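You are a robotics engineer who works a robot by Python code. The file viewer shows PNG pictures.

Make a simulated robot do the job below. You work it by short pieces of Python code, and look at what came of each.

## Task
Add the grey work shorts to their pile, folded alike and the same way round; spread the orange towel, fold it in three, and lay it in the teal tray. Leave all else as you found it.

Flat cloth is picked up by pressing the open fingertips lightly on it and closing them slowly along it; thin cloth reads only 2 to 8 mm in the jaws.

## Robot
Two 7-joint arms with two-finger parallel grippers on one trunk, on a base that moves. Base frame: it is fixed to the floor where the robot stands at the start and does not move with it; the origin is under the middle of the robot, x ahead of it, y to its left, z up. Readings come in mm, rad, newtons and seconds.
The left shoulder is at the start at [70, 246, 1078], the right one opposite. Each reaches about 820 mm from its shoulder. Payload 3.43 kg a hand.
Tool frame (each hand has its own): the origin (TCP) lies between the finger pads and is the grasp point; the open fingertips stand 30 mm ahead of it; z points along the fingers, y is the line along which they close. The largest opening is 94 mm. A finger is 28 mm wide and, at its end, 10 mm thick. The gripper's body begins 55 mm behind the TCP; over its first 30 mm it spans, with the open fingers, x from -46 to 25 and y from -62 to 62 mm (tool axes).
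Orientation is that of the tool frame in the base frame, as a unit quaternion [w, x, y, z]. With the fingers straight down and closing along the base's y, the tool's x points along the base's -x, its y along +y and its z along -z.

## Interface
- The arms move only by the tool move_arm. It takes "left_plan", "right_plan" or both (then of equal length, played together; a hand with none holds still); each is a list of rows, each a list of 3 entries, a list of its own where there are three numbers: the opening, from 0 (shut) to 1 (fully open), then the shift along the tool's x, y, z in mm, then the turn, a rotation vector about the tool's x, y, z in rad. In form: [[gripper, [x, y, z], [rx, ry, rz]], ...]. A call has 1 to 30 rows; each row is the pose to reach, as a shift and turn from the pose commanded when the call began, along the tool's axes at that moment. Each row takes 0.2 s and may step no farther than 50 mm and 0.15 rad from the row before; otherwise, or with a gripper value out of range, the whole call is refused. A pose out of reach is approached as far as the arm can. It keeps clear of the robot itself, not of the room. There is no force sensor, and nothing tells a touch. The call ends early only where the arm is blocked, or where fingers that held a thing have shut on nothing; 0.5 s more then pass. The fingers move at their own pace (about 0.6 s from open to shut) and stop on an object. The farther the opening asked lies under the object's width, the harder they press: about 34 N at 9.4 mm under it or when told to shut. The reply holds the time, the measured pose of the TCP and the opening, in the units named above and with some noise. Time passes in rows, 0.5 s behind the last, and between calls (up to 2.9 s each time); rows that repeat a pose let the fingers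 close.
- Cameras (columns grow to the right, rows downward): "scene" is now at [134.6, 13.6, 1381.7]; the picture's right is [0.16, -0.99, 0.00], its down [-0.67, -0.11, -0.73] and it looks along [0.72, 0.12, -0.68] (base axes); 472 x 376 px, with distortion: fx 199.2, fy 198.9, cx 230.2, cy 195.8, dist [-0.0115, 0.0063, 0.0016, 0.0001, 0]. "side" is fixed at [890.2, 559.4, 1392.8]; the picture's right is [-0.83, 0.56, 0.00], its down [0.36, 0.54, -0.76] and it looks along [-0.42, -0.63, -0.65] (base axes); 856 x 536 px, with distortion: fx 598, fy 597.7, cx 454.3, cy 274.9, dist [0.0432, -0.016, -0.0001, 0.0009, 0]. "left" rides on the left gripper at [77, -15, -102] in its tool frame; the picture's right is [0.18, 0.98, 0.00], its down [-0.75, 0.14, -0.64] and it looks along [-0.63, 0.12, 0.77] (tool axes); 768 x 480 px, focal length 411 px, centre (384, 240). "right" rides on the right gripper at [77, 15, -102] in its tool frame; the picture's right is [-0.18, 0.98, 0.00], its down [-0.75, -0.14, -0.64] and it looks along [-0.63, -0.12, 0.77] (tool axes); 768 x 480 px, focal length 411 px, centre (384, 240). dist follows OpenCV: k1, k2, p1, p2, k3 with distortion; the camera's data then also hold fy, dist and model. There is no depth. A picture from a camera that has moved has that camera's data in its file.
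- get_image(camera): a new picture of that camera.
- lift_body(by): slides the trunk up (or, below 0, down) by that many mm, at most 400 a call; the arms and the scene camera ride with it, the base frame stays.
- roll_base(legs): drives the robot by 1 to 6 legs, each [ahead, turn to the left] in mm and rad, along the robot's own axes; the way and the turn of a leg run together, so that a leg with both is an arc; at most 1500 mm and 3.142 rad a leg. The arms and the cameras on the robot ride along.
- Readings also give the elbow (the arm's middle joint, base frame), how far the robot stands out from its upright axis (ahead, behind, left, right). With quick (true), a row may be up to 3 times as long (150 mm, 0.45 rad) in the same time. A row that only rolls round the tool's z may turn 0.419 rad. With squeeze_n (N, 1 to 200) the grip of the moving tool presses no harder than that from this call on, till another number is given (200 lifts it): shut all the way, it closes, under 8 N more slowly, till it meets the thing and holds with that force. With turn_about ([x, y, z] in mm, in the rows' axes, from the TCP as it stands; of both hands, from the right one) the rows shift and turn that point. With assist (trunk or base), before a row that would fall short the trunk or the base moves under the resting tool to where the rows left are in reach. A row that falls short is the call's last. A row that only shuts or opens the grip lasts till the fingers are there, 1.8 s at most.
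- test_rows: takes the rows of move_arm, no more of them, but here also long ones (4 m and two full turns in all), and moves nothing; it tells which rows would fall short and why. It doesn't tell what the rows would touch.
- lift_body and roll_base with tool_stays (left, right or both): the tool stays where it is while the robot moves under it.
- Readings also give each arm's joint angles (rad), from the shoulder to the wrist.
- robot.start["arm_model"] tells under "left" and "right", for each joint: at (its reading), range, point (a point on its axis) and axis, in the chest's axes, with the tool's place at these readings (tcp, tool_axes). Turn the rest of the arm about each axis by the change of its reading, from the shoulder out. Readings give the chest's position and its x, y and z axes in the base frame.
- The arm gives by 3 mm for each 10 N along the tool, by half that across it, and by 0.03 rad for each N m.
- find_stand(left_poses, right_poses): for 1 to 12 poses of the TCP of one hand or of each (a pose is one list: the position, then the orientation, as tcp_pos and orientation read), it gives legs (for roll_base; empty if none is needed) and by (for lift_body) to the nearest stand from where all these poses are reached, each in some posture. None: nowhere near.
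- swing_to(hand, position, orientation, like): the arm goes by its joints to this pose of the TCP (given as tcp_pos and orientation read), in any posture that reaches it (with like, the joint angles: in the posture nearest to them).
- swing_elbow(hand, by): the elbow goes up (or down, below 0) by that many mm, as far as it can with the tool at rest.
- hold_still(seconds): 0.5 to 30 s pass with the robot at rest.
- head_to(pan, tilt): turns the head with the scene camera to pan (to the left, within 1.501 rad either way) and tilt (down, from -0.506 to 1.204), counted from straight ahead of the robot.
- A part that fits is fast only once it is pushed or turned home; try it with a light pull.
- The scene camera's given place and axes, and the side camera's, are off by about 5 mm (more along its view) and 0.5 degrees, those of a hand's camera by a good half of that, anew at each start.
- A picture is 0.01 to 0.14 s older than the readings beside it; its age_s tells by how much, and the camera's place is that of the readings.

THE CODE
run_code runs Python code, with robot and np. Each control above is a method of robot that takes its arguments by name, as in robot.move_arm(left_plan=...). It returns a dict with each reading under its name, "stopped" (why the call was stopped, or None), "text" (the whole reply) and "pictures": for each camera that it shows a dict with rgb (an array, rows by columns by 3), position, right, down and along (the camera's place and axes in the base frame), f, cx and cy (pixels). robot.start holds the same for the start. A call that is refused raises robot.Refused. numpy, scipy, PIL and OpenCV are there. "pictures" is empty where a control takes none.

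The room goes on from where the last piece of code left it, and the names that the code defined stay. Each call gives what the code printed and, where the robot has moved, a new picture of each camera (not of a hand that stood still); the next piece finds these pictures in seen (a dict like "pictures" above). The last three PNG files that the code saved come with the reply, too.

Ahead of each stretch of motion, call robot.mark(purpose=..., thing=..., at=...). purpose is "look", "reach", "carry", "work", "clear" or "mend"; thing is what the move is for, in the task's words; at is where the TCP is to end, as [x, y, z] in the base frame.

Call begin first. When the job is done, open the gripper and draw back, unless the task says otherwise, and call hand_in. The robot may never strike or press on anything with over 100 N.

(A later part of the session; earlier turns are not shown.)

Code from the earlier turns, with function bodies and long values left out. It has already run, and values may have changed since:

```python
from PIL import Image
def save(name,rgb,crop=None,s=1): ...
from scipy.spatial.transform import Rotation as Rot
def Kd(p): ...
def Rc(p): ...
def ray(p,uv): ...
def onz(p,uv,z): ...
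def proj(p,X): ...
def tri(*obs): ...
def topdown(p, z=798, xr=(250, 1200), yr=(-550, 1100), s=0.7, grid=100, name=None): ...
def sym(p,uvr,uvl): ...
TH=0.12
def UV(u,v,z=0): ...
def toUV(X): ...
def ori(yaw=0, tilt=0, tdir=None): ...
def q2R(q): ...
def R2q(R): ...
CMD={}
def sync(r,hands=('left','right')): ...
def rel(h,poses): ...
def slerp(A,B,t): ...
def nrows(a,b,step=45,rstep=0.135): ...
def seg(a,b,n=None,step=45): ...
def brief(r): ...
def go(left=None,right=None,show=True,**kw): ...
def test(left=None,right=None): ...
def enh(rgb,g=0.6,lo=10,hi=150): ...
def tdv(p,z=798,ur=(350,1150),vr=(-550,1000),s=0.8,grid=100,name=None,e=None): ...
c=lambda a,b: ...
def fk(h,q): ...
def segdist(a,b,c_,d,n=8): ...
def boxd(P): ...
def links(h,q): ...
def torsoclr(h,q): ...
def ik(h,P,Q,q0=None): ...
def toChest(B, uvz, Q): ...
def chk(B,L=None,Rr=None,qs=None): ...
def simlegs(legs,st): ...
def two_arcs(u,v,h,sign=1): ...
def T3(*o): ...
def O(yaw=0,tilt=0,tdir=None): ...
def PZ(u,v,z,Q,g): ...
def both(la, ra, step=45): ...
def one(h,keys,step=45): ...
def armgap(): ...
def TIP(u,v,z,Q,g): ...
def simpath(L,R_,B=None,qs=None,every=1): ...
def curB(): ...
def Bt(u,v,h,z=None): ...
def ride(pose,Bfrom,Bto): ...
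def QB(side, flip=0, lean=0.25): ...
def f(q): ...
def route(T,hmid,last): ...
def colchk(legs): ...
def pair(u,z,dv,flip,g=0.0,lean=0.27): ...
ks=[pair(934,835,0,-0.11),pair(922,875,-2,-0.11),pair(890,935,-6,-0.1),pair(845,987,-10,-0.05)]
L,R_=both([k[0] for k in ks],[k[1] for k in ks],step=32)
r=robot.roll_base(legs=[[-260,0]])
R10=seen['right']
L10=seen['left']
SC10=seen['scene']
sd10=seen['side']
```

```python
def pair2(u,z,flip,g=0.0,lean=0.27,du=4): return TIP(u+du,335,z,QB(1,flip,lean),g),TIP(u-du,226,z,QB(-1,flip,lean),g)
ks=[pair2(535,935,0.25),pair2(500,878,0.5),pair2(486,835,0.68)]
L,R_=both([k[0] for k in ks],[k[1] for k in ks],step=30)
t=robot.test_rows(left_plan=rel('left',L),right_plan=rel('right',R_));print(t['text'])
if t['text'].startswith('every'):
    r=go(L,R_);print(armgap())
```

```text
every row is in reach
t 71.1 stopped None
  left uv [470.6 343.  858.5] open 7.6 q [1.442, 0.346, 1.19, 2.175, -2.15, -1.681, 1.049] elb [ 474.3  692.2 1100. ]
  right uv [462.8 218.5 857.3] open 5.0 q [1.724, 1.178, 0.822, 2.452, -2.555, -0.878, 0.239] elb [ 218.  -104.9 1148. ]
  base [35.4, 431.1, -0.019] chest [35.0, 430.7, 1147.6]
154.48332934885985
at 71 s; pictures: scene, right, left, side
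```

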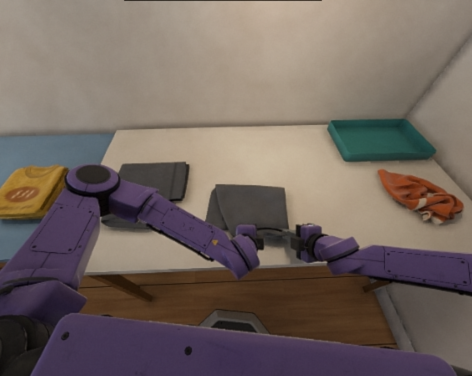

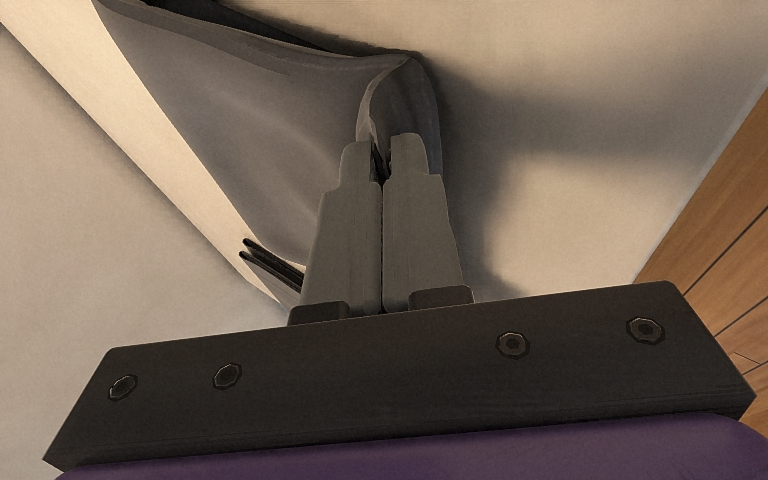

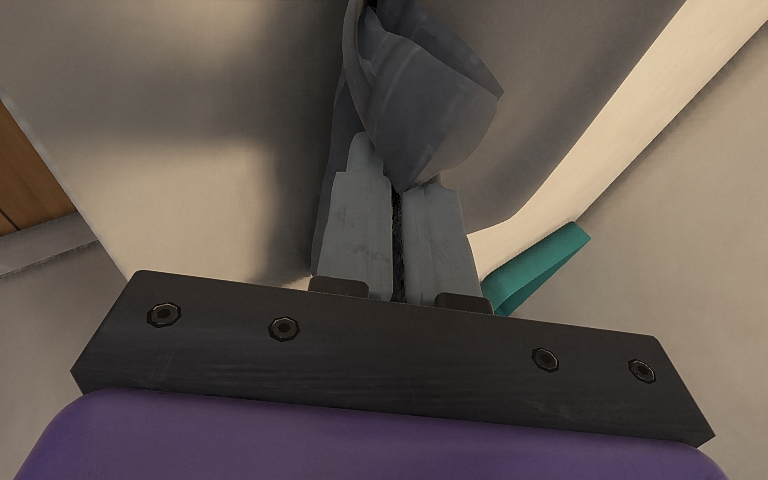

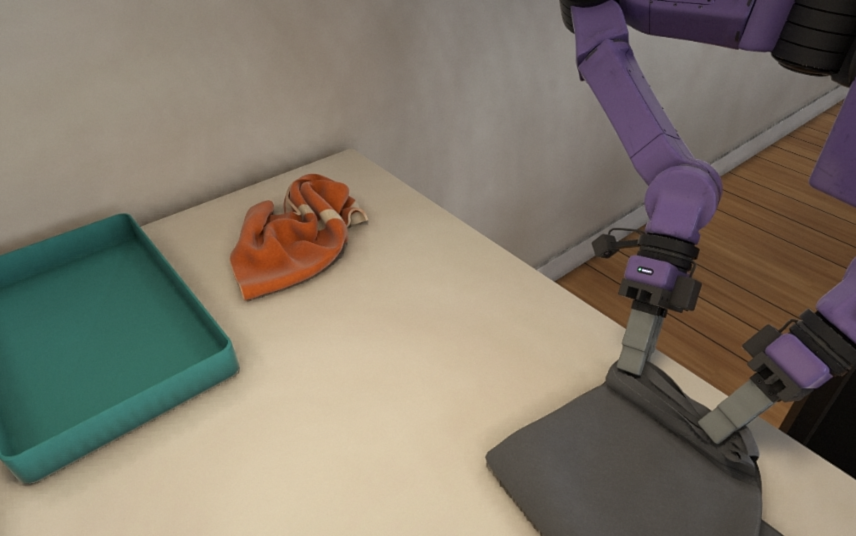

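```python
sd11=seen['side'];R11=seen['right'];L11=seen['left']
save('a.png',enh(sd11['rgb'],0.7,10,150),(580,320,800,536),5)
save('b.png',enh(R11['rgb'],0.7,10,150),(80,0,520,300),2.6)
tdv(sd11,812,(380,780),(130,520),2.2,50,'c.png',(0.8,10,170));
```

```text
at 71 s; pictures: a.png, b.png, c.png
```

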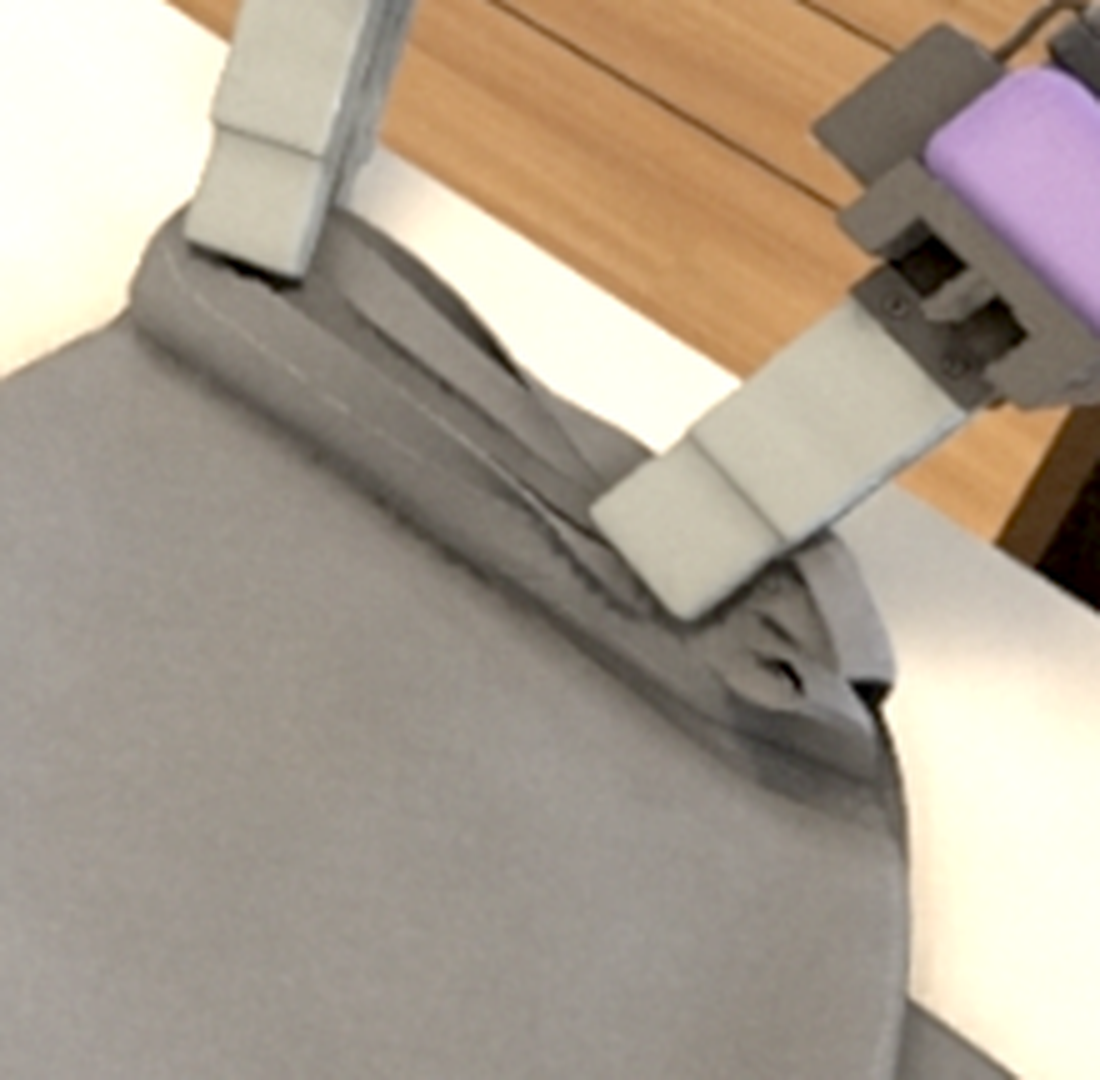

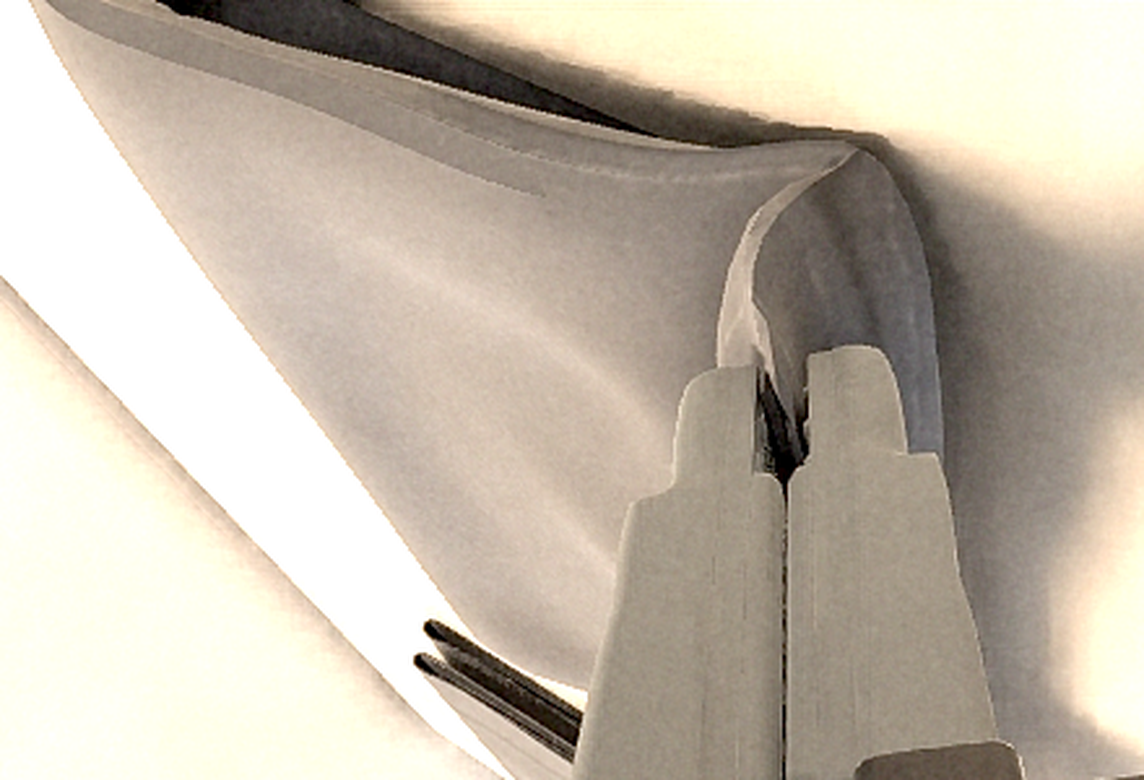

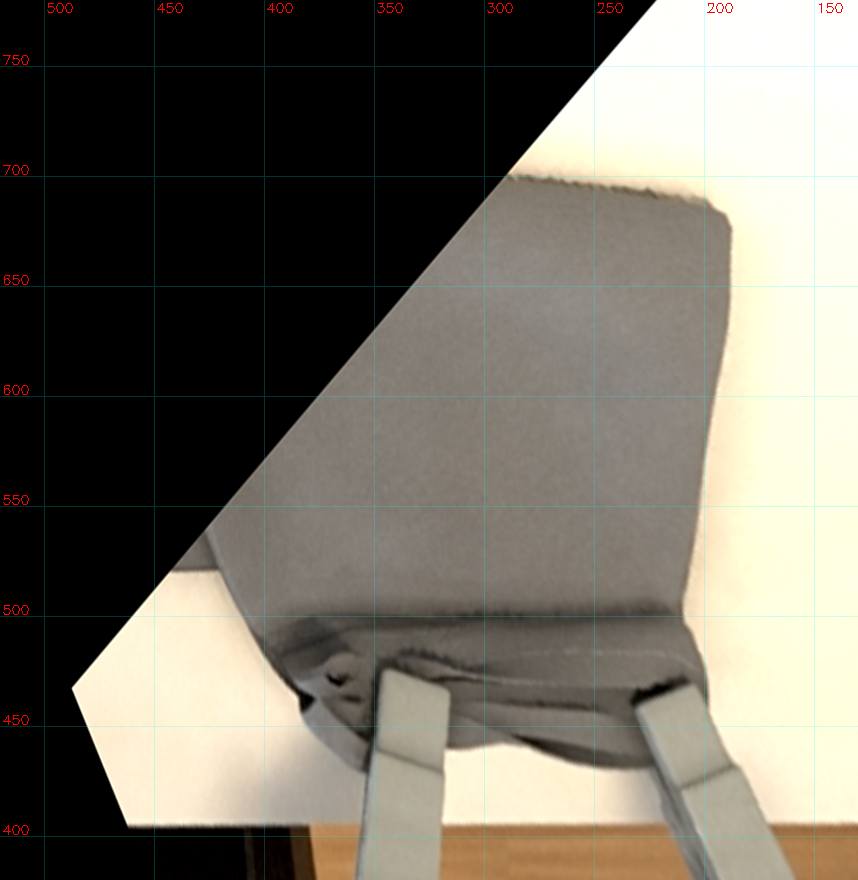

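```python
r=robot.roll_base(legs=[[-45,0]]);sync(r);brief(r)
sd12=robot.get_image(camera='side')['pictures']['side']
save('a.png',enh(sd12['rgb'],0.7,10,150),(590,310,830,536),4.5)
```

```text
t 73.1 stopped None
  left uv [426.  349.1 858.2] open 7.6 q [1.442, 0.344, 1.19, 2.171, -2.149, -1.679, 1.047] elb [ 429.6  697.6 1100. ]
  right uv [418.6 224.8 857.7] open 5.0 q [1.726, 1.178, 0.822, 2.452, -2.555, -0.878, 0.237] elb [ 174.5  -98.6 1148. ]
  base [-11.4, 432.7, -0.018] chest [-10.5, 431.4, 1147.6]
at 73 s; pictures: scene, right, left, side, a.png
```

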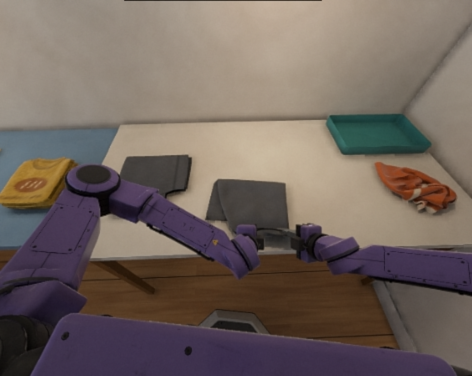

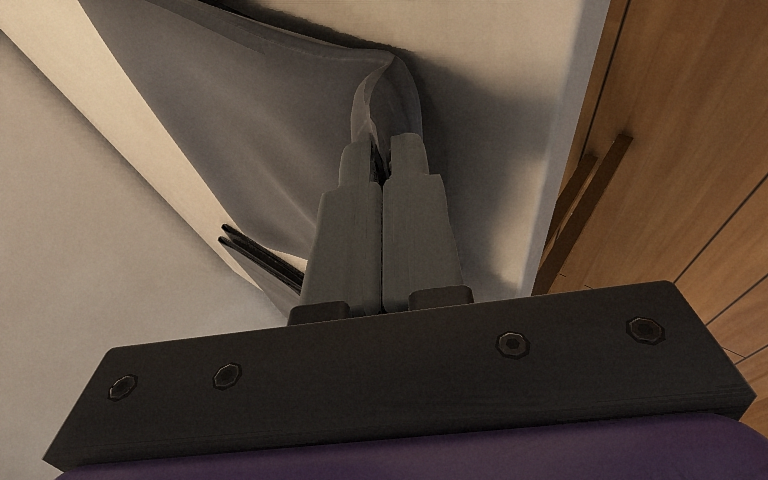

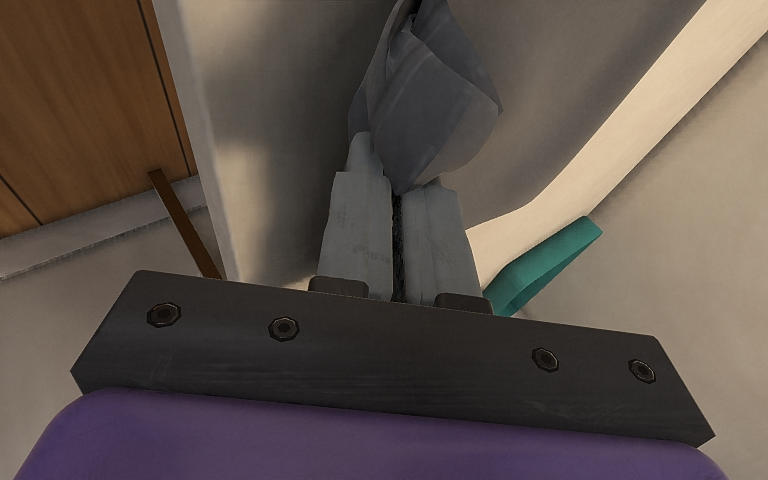

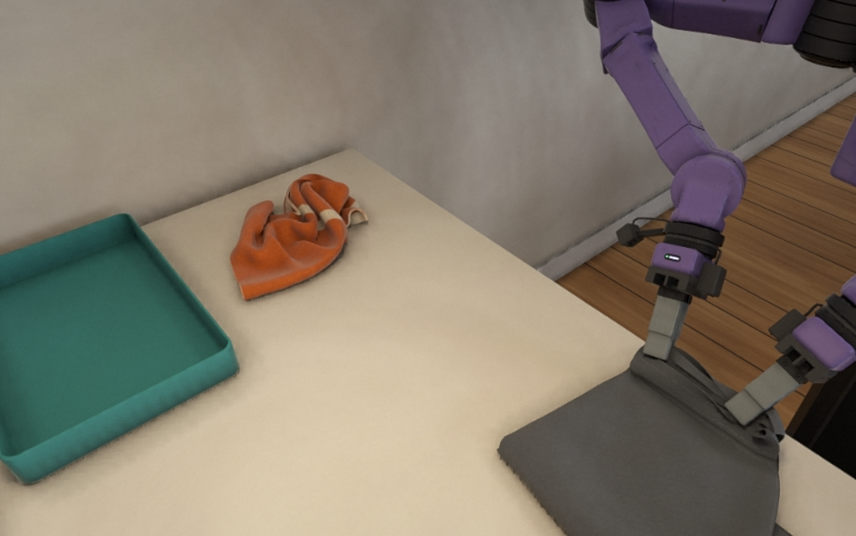

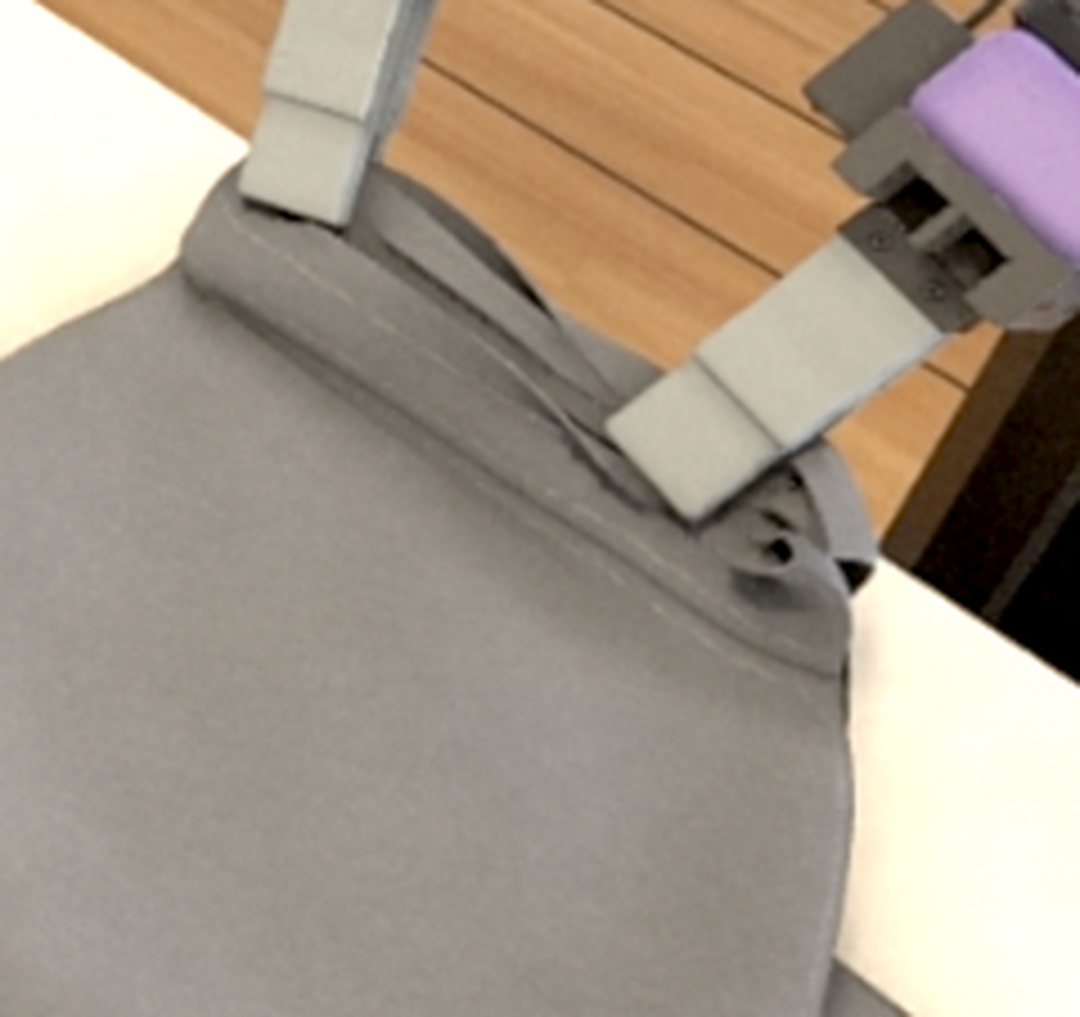

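```python
SC12=seen['scene'];R12=seen['right'];L12=seen['left']
tdv(sd12,810,(350,780),(130,560),2,50,'a.png',(0.8,10,170))
tdv(SC12,806,(350,900),(130,950),1.4,50,'b.png',(0.8,10,170))
save('c.png',enh(L12['rgb'],0.7,10,130),(280,0,560,230),4)
```

```text
at 73 s; pictures: a.png, b.png, c.png
```

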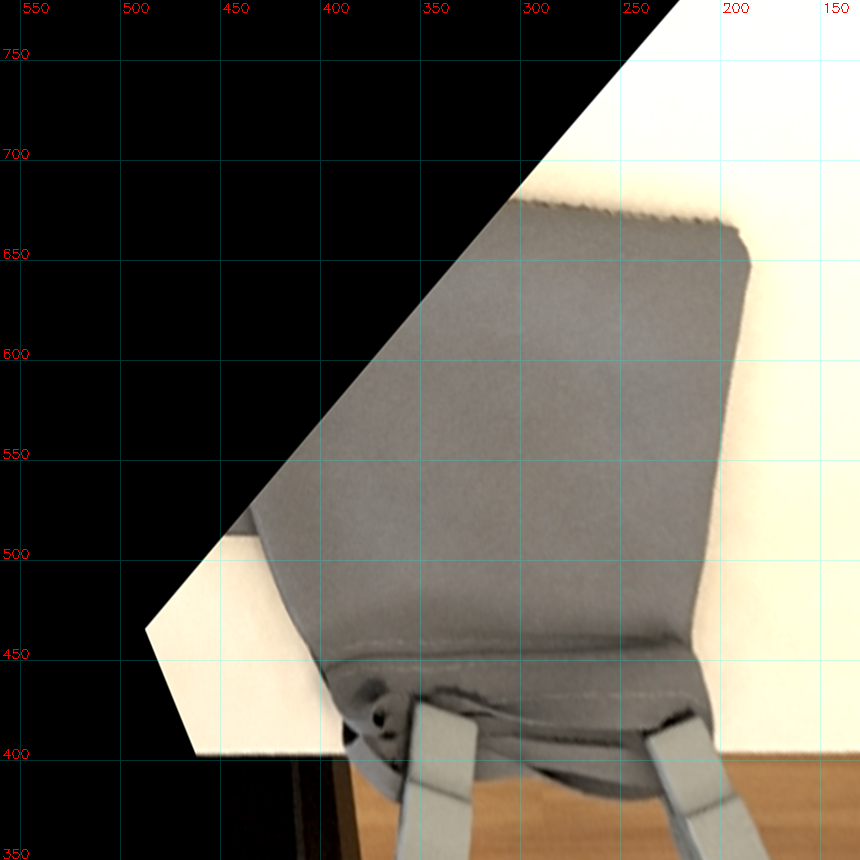

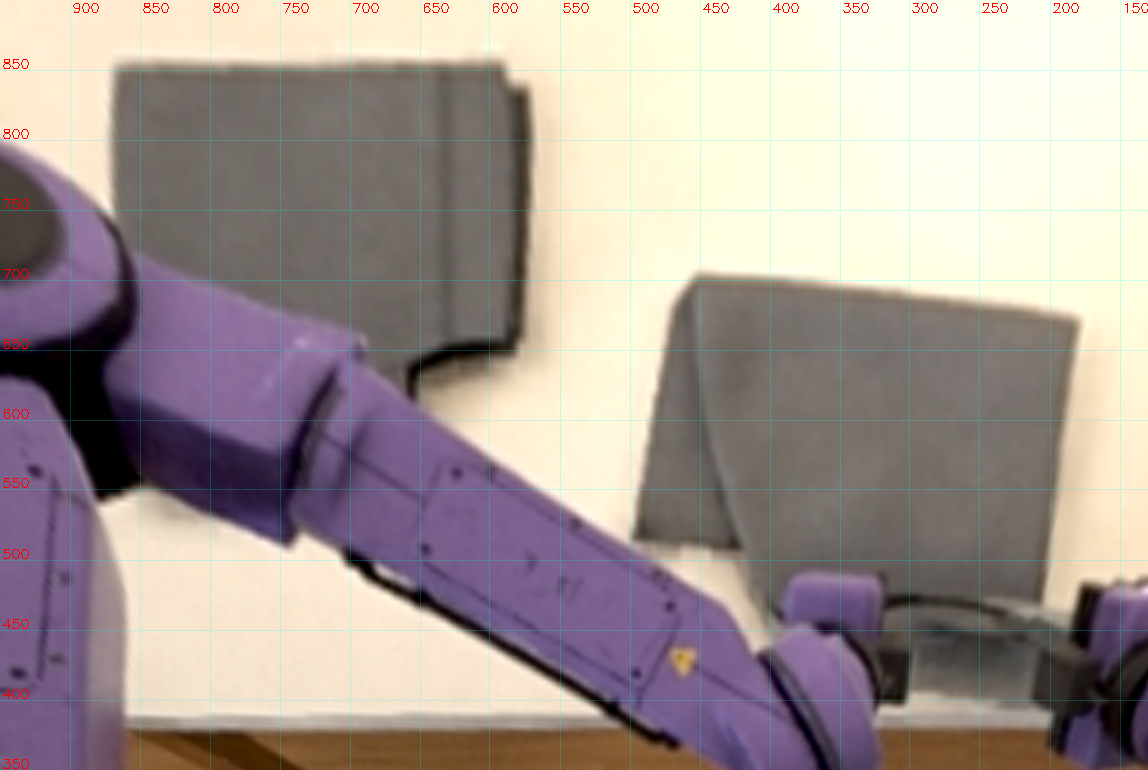

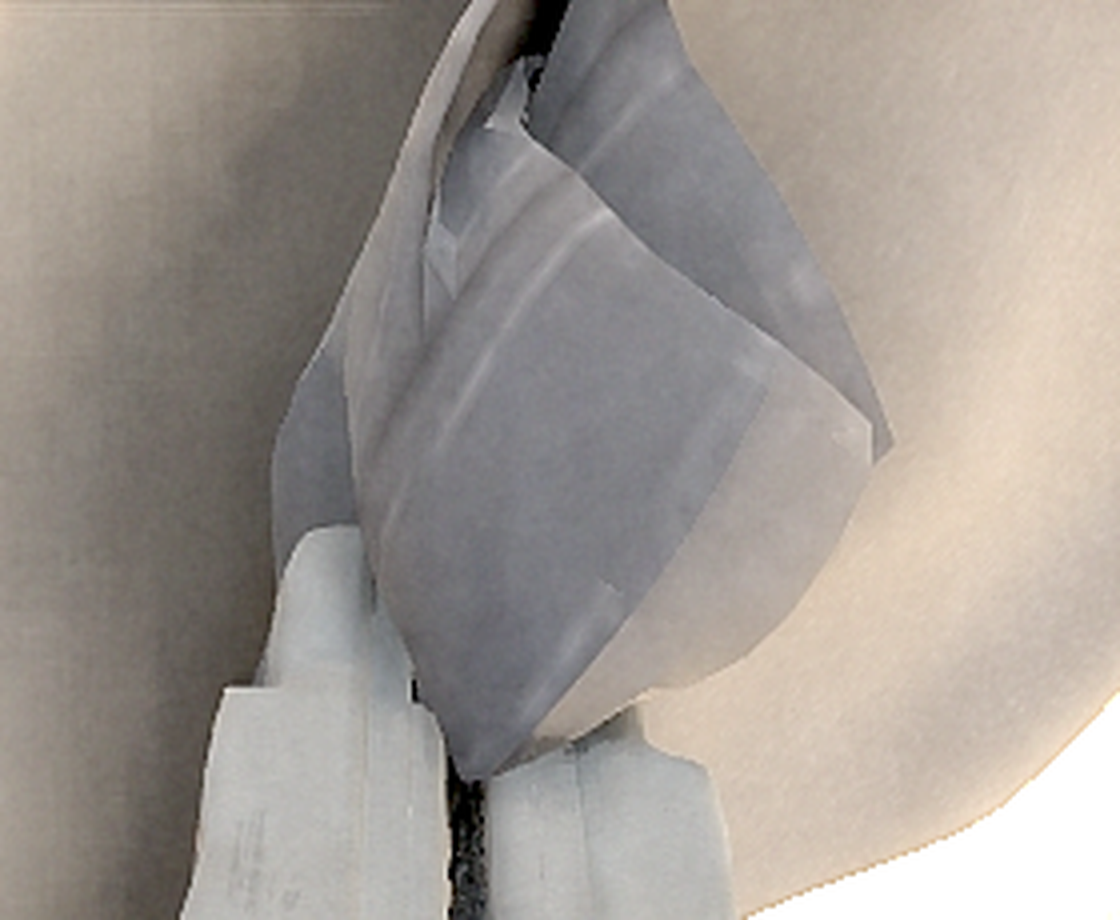

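```python
def pair3(u,z,flip,v=212,g=0.0,lean=0.27,du=3): return TIP(u+du,v+109,z,QB(1,flip,lean),g),TIP(u-du,v,z,QB(-1,flip,lean),g)
ks=[pair3(475,905,0.55,226),pair3(540,985,0.4,220),pair3(625,1025,0.3,212),pair3(705,1025,0.25,206),
    pair3(650,1000,0.35,208),pair3(596,975,0.45,210),pair3(545,925,0.6,211),pair3(516,872,0.75,212),pair3(508,836,0.85,212)]
L,R_=both([k[0] for k in ks],[k[1] for k in ks],step=40);print(len(L))
t=robot.test_rows(left_plan=rel('left',L),right_plan=rel('right',R_));print(t['text'])
if t['text'].startswith('every'):
    robot.mark(purpose="mend",thing="grey work shorts, cross fold rolled too far",at=[float(a) for a in L[-1][0]])
    r=go(L,R_);print(armgap())
    sd13=robot.get_image(camera='side')['pictures']['side'];SC13=robot.get_image(camera='scene')['pictures']['scene']
    tdv(sd13,810,(350,780),(130,560),2,50,'a.png',(0.8,10,170))
    tdv(SC13,806,(350,900),(130,950),1.4,50,'b.png',(0.8,10,170))
```

```text
21
every row is in reach
t 78.1 stopped None
  left uv [488.8 328.5 855.4] open 7.2 q [1.422, 0.297, 1.176, 1.99, -2.327, -1.616, 0.969] elb [ 430.   684.4 1094. ]
  right uv [483.2 204.1 854.7] open 4.7 q [1.621, 1.14, 0.918, 2.272, -2.803, -0.752, 0.3] elb [ 186.1  -94.  1137. ]
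  base [-11.4, 432.7, -0.018] chest [-10.0, 431.5, 1147.3]
154.85944906132391
at 78 s; pictures: scene, right, left, side, a.png, b.png
```

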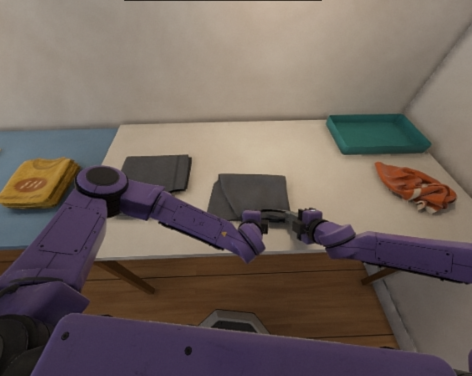

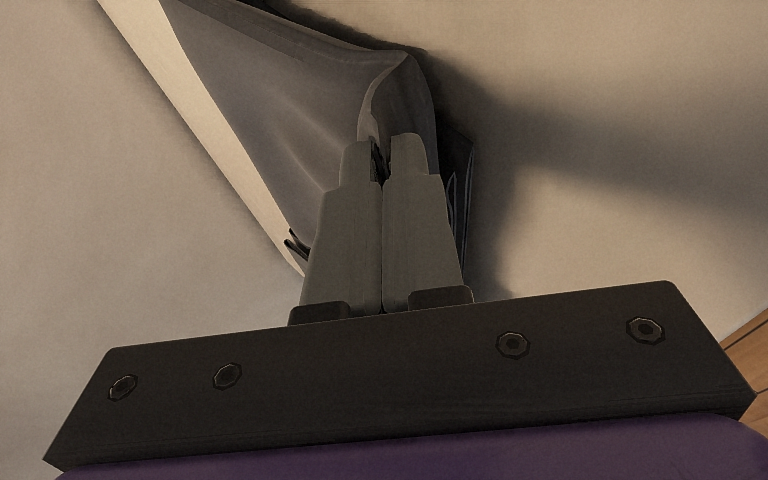

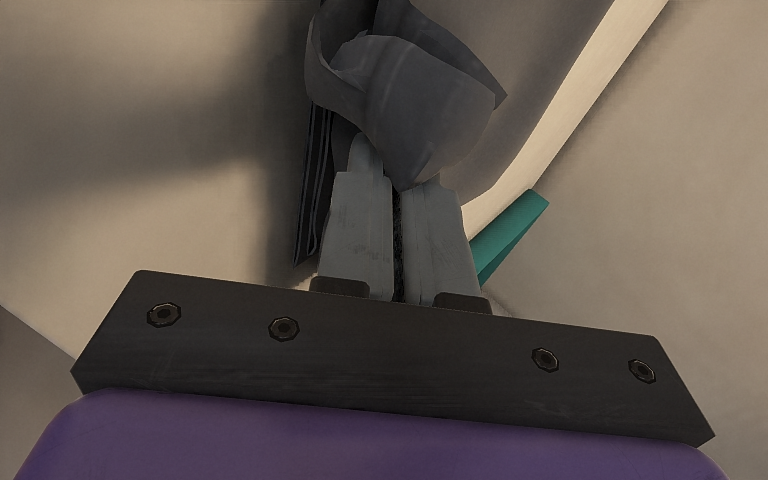

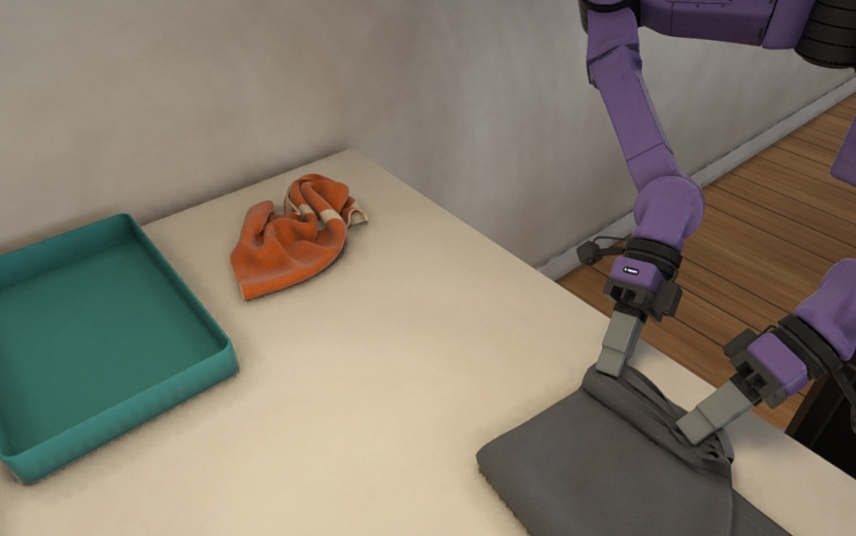

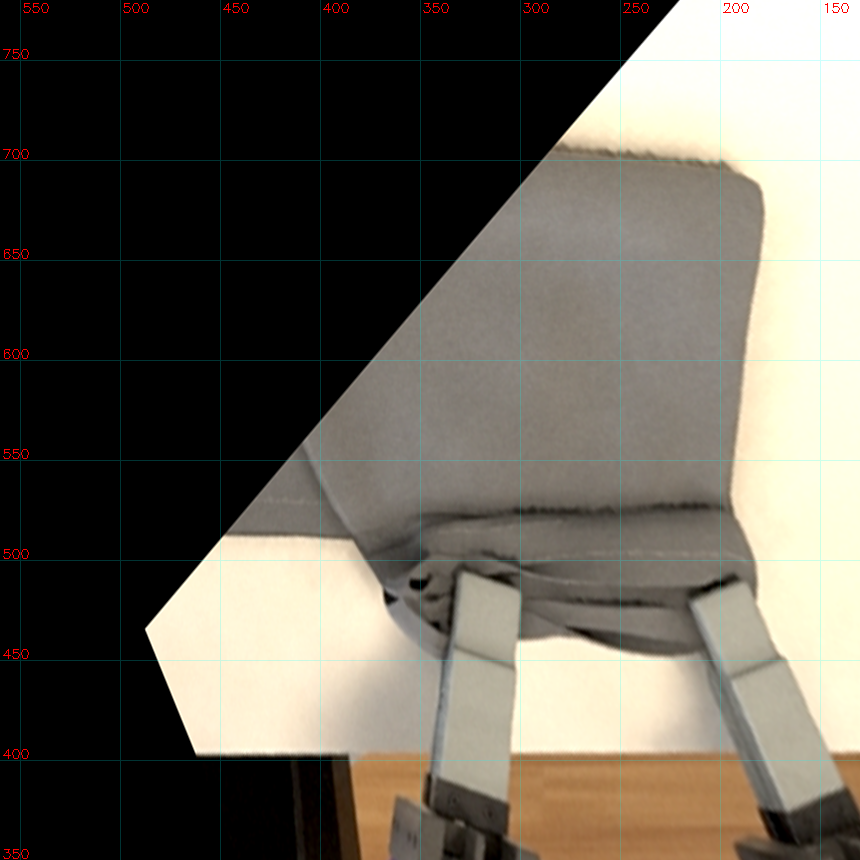

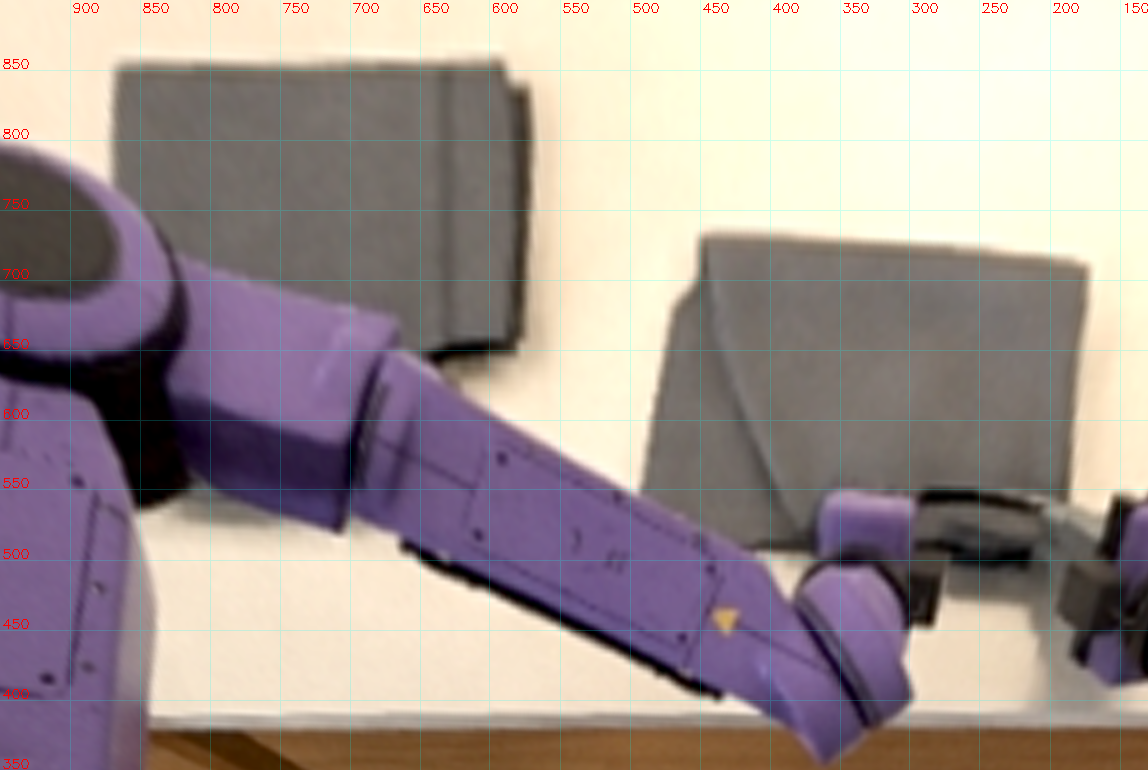

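```python
ks=[pair3(503,834,0.85,g=0.18),pair3(495,832,0.82,g=0.33),pair3(470,826,0.72,g=0.33),pair3(445,822,0.6,g=0.33),pair3(440,870,0.45,g=0.4),pair3(500,950,0.2,g=0.6)]
L,R_=both([k[0] for k in ks[:4]],[k[1] for k in ks[:4]],step=15)
sv={h:list(CMD[h]) for h in CMD}
L2_=seg(L[-1],ks[4][0],2)+seg(ks[4][0],ks[5][0],3);R2_=seg(R_[-1],ks[4][1],2)+seg(ks[4][1],ks[5][1],3)
L+=L2_;R_+=R2_
t=robot.test_rows(left_plan=rel('left',L),right_plan=rel('right',R_));print(t['text'])
if t['text'].startswith('every'):
    robot.mark(purpose="clear",thing="grey work shorts",at=[float(a) for a in L[-1][0]])
    r=go(L,R_);print(armgap())
```

```text
every row is in reach
t 81.1 stopped None
  left uv [497.6 328.1 978.6] open 56.2 q [1.593, 0.408, 1.58, 1.84, -1.281, -1.559, 0.454] elb [ 431.5  713.5 1154. ]
  right uv [491.2 204.2 978.8] open 56.2 q [2.171, 0.941, 0.93, 2.047, -0.97, -1.14, -0.478] elb [ 213.9  -64.1 1240. ]
  base [-11.4, 432.7, -0.018] chest [-10.1, 431.0, 1147.4]
153.25900971358644
at 81 s; pictures: scene, right, left, side
```

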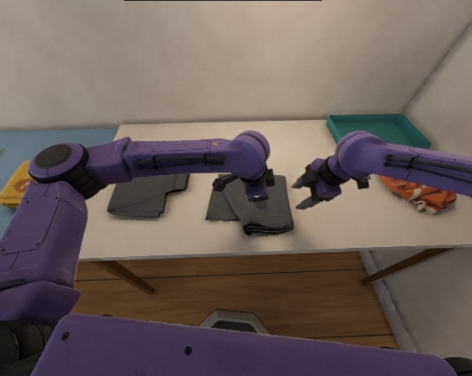

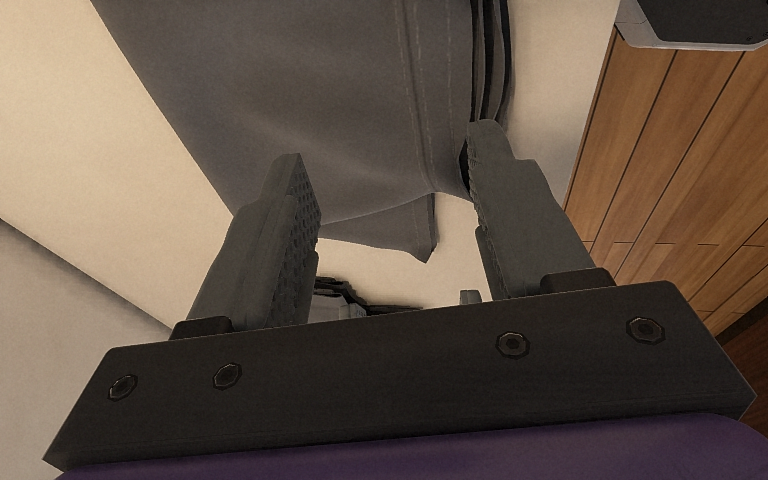

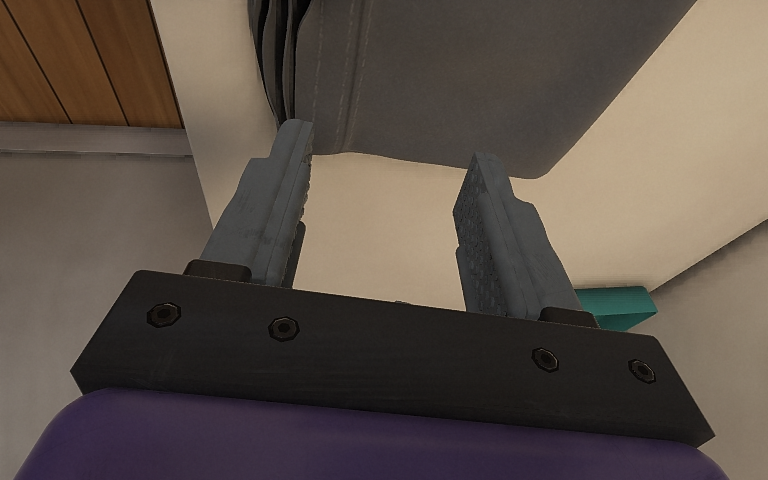

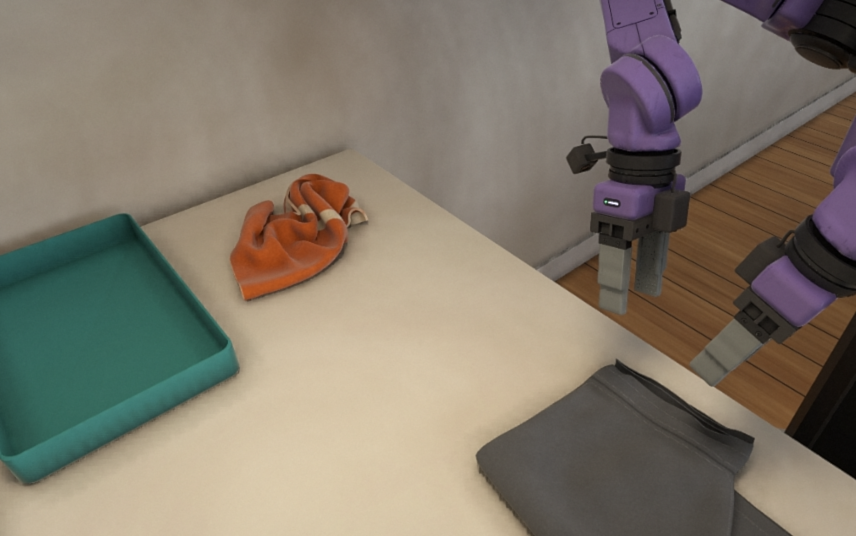

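```python
sd14=seen['side'];R14=seen['right'];L14=seen['left'];SC14=seen['scene']
save('a.png',enh(sd14['rgb'],0.7,10,150),(460,330,810,536),3.5)
a=tdv(R14,812,(380,780),(130,560),1.6,50,None,(0.8,10,170));b=tdv(L14,812,(380,780),(130,560),1.6,50,None,(0.8,10,170))
Image.fromarray(np.hstack([a,b])).save('b.png')
save('c.png',enh(SC14['rgb'],0.7,10,150),(195,160,310,245),9)
print('fold R top',T3((L14,(540,177)),(sd14,(480,452))))
print('waist corner top',T3((R14,(466,196)),(sd14,(752,446))))
```

```text
fold R top (array([689. , 188.1, 826.9]), [1.3, 1.3])
waist corner top (array([470.2, 373. , 830.5]), [4.8, 4.8])
at 81 s; pictures: a.png, b.png, c.png
```

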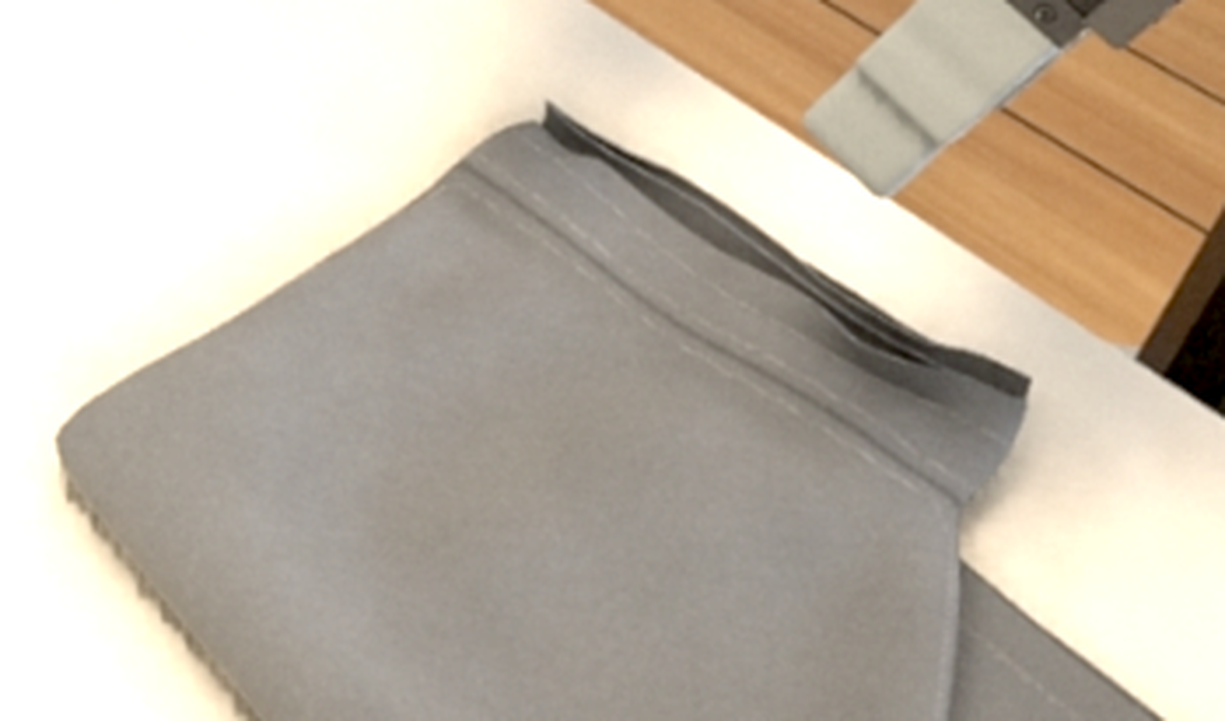

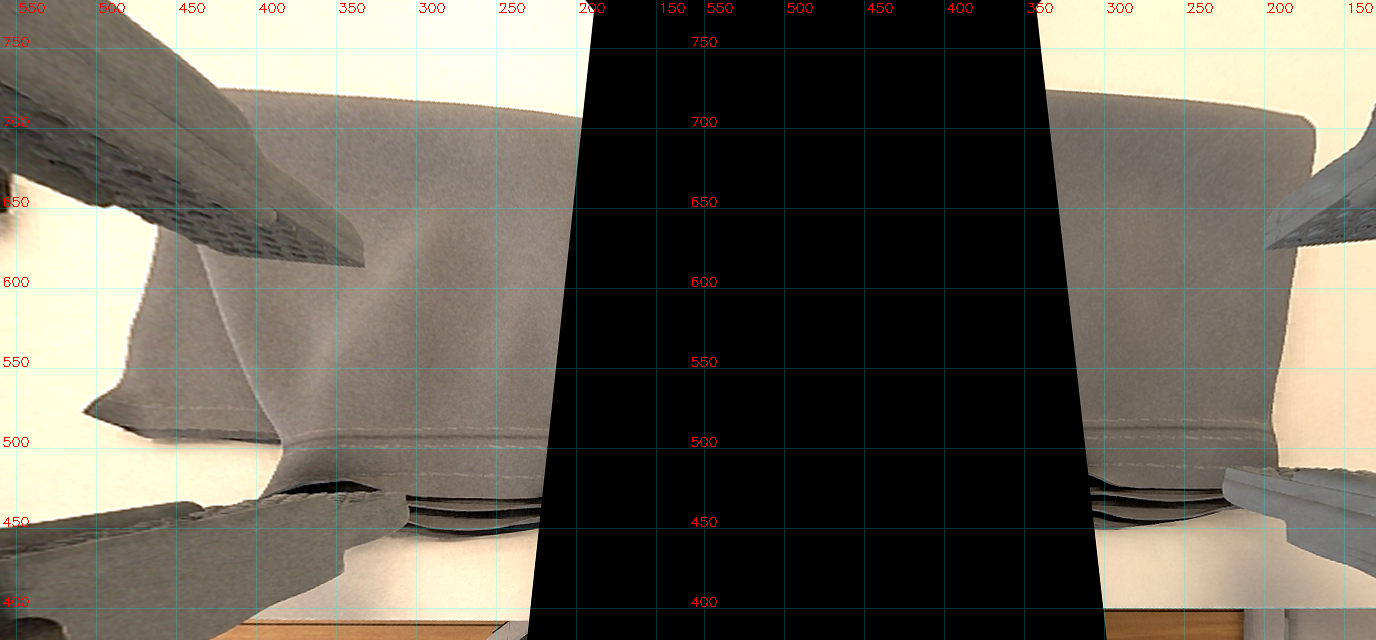

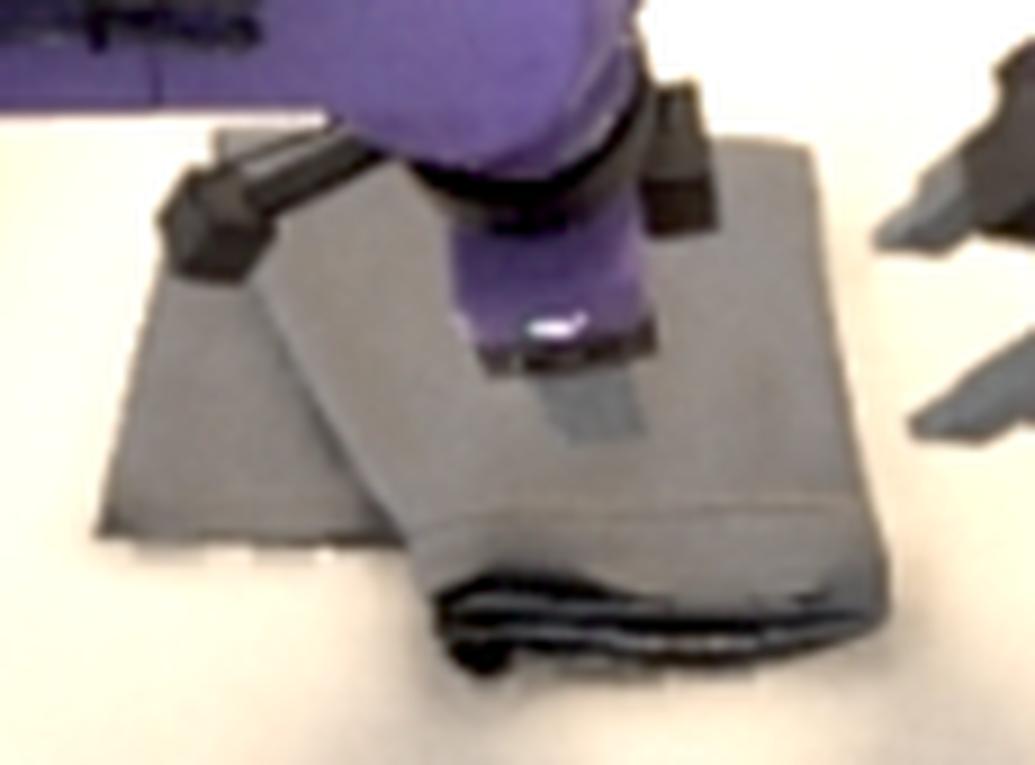

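```python
def QC(side,rot,flip,lean):
    # hands on the cross fold; rot = turn of the whole bundle about z
    return Rot.from_euler('z',rot)*QB(side,flip,lean)
# flip>0 : fingertips lean toward +u (outward); here wrist outward means flip<0
r0=-0.06;r1=r0+np.radians(94)
def holdC(cu,cv,z,rot,flip,g=0.0,sep=195):
    dv=np.array([-np.sin(rot),np.cos(rot)])*sep/2
    return TIP(cu+dv[0],cv+dv[1],z,QC(1,rot,flip,0.18),g),TIP(cu-dv[0],cv-dv[1],z,QC(-1,rot,flip,-0.18),g)
def sp(k,B,qs=None): return simpath([k[0]],[k[1]],B,qs)
B1=Bt(150,414,-0.14)
qs=sp(holdC(682,312,808,r0,-0.16,0.7),B1)
qs=sp(holdC(600,330,1075,r0,-0.16),B1,qs)
for B in [Bt(270,500,0.85,1120),Bt(270,540,0.85,1120),Bt(290,520,0.75,1120)]:
    print('B',toUV([B[0],B[1],0]),B[2]-TH)
    q=sp(holdC(705,590,1065,r1,-0.3),B,qs)
    q=sp(holdC(705,700,945,r1,-0.45),B,q)
    q=sp(holdC(705,800,845,r1,-0.65),B,q)
    q=sp(holdC(705,860,870,r1,-0.55),B,q)
```

```text
0 l [ 537.   76. -310.] e0 clr129 cam411 q[ 1.3  0.5  1.6  1.3 -1.1 -1.6 -0.1] | r [ 553. -118. -310.] e0 clr110 cam441 q[ 1.7  0.2  0.9  1.2 -0.7 -1.5 -0.4] gap 192
0 l [454.  83. -43.] e0 clr143 cam325 q[ 1.9  0.7  1.6  1.7 -0.4 -2.   0.3] | r [ 469. -112.  -43.] e0 clr116 cam356 q[ 2.4  0.4  1.   1.6 -0.2 -2.  -0.1] gap 192
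B [270. 500.   0.] 0.85
0 l [ 293. -185.  -27.] e0 clr82 cam117 q[ 2.2 -0.   1.6  1.7 -0.5 -1.4  1.2] | r [ 423. -330.  -27.] e0 clr169 cam407 q[ 2.5  1.   0.9  1.9 -0.3 -2.5 -0.6] gap 191
0 l [ 378. -110. -148.] e0 clr114 cam213 q[ 1.8  0.3  1.4  1.8 -0.7 -1.2  0.9] | r [ 508. -255. -148.] e0 clr140 cam467 q[ 2.   0.6  1.   1.6 -0.6 -2.2 -0.8] gap 192
0 l [ 457.  -40. -252.] e0 clr127 cam304 q[ 1.5  0.4  1.4  1.5 -0.7 -1.3  0.4] | r [ 587. -186. -252.] e0 clr95 cam548 q[ 1.6  0.   1.   0.7 -0.5 -2.3 -0.9] gap 182
0 l [ 500.   -2. -225.] e0 clr129 cam341 q[ 1.6  0.5  1.4  1.4 -0.6 -1.4  0.4] | r [ 631. -148. -225.] e12 clr73 cam583 q[ 1.5 -0.2  1.1  0.2 -0.6 -2.3 -1.1] gap 167
B [270. 540.   0.] 0.85
0 l [ 263. -211.  -27.] e0 clr75 cam87 q[ 2.  -0.1  1.7  1.6 -0.7 -1.5  1.4] | r [ 393. -357.  -27.] e0 clr176 cam396 q[ 2.6  1.2  0.9  2.  -0.3 -2.6 -0.6] gap 190
0 l [ 348. -136. -148.] e0 clr109 cam182 q[ 1.6  0.2  1.6  1.8 -0.9 -1.3  1.1] | r [ 478. -281. -148.] e0 clr150 cam445 q[ 2.1  0.7  1.   1.7 -0.6 -2.2 -0.7] gap 192
0 l [ 427.  -67. -252.] e0 clr124 cam273 q[ 1.3  0.4  1.6  1.6 -0.9 -1.3  0.6] | r [ 557. -212. -252.] e0 clr112 cam520 q[ 1.7  0.2  1.   1.  -0.6 -2.3 -0.8] gap 189
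0 l [ 470.  -29. -225.] e0 clr128 cam311 q[ 1.4  0.4  1.6  1.5 -0.8 -1.5  0.6] | r [ 600. -174. -225.] e0 clr97 cam553 q[ 1.6  0.1  1.1  0.7 -0.5 -2.3 -0.9] gap 183
B [290. 520.   0.] 0.75
0 l [ 281. -156.  -27.] e0 clr91 cam98 q[ 2.2  0.1  1.5  1.8 -0.5 -1.3  1.3] | r [ 425. -287.  -27.] e0 clr163 cam391 q[ 2.5  0.9  1.   2.  -0.3 -2.4 -0.7] gap 191
0 l [ 359.  -72. -148.] e0 clr125 cam185 q[ 1.9  0.4  1.4  2.  -0.8 -1.1  1. ] | r [ 503. -204. -148.] e0 clr132 cam452 q[ 2.   0.5  1.   1.6 -0.5 -2.2 -0.7] gap 192
0 l [ 431.    5. -252.] e0 clr143 cam267 q[ 1.5  0.6  1.4  1.8 -0.7 -1.1  0.5] | r [ 575. -127. -252.] e0 clr85 cam535 q[ 1.6 -0.1  1.   0.7 -0.5 -2.4 -0.9] gap 183
0 l [ 470.   47. -225.] e0 clr146 cam301 q[ 1.6  0.7  1.4  1.7 -0.7 -1.3  0.5] | r [ 614.  -85. -225.] e11 clr64 cam567 q[ 1.5 -0.3  1.3  0.2 -0.8 -2.4 -1.1] gap 169
at 81 s; pictures: none, as the robot has not moved
```

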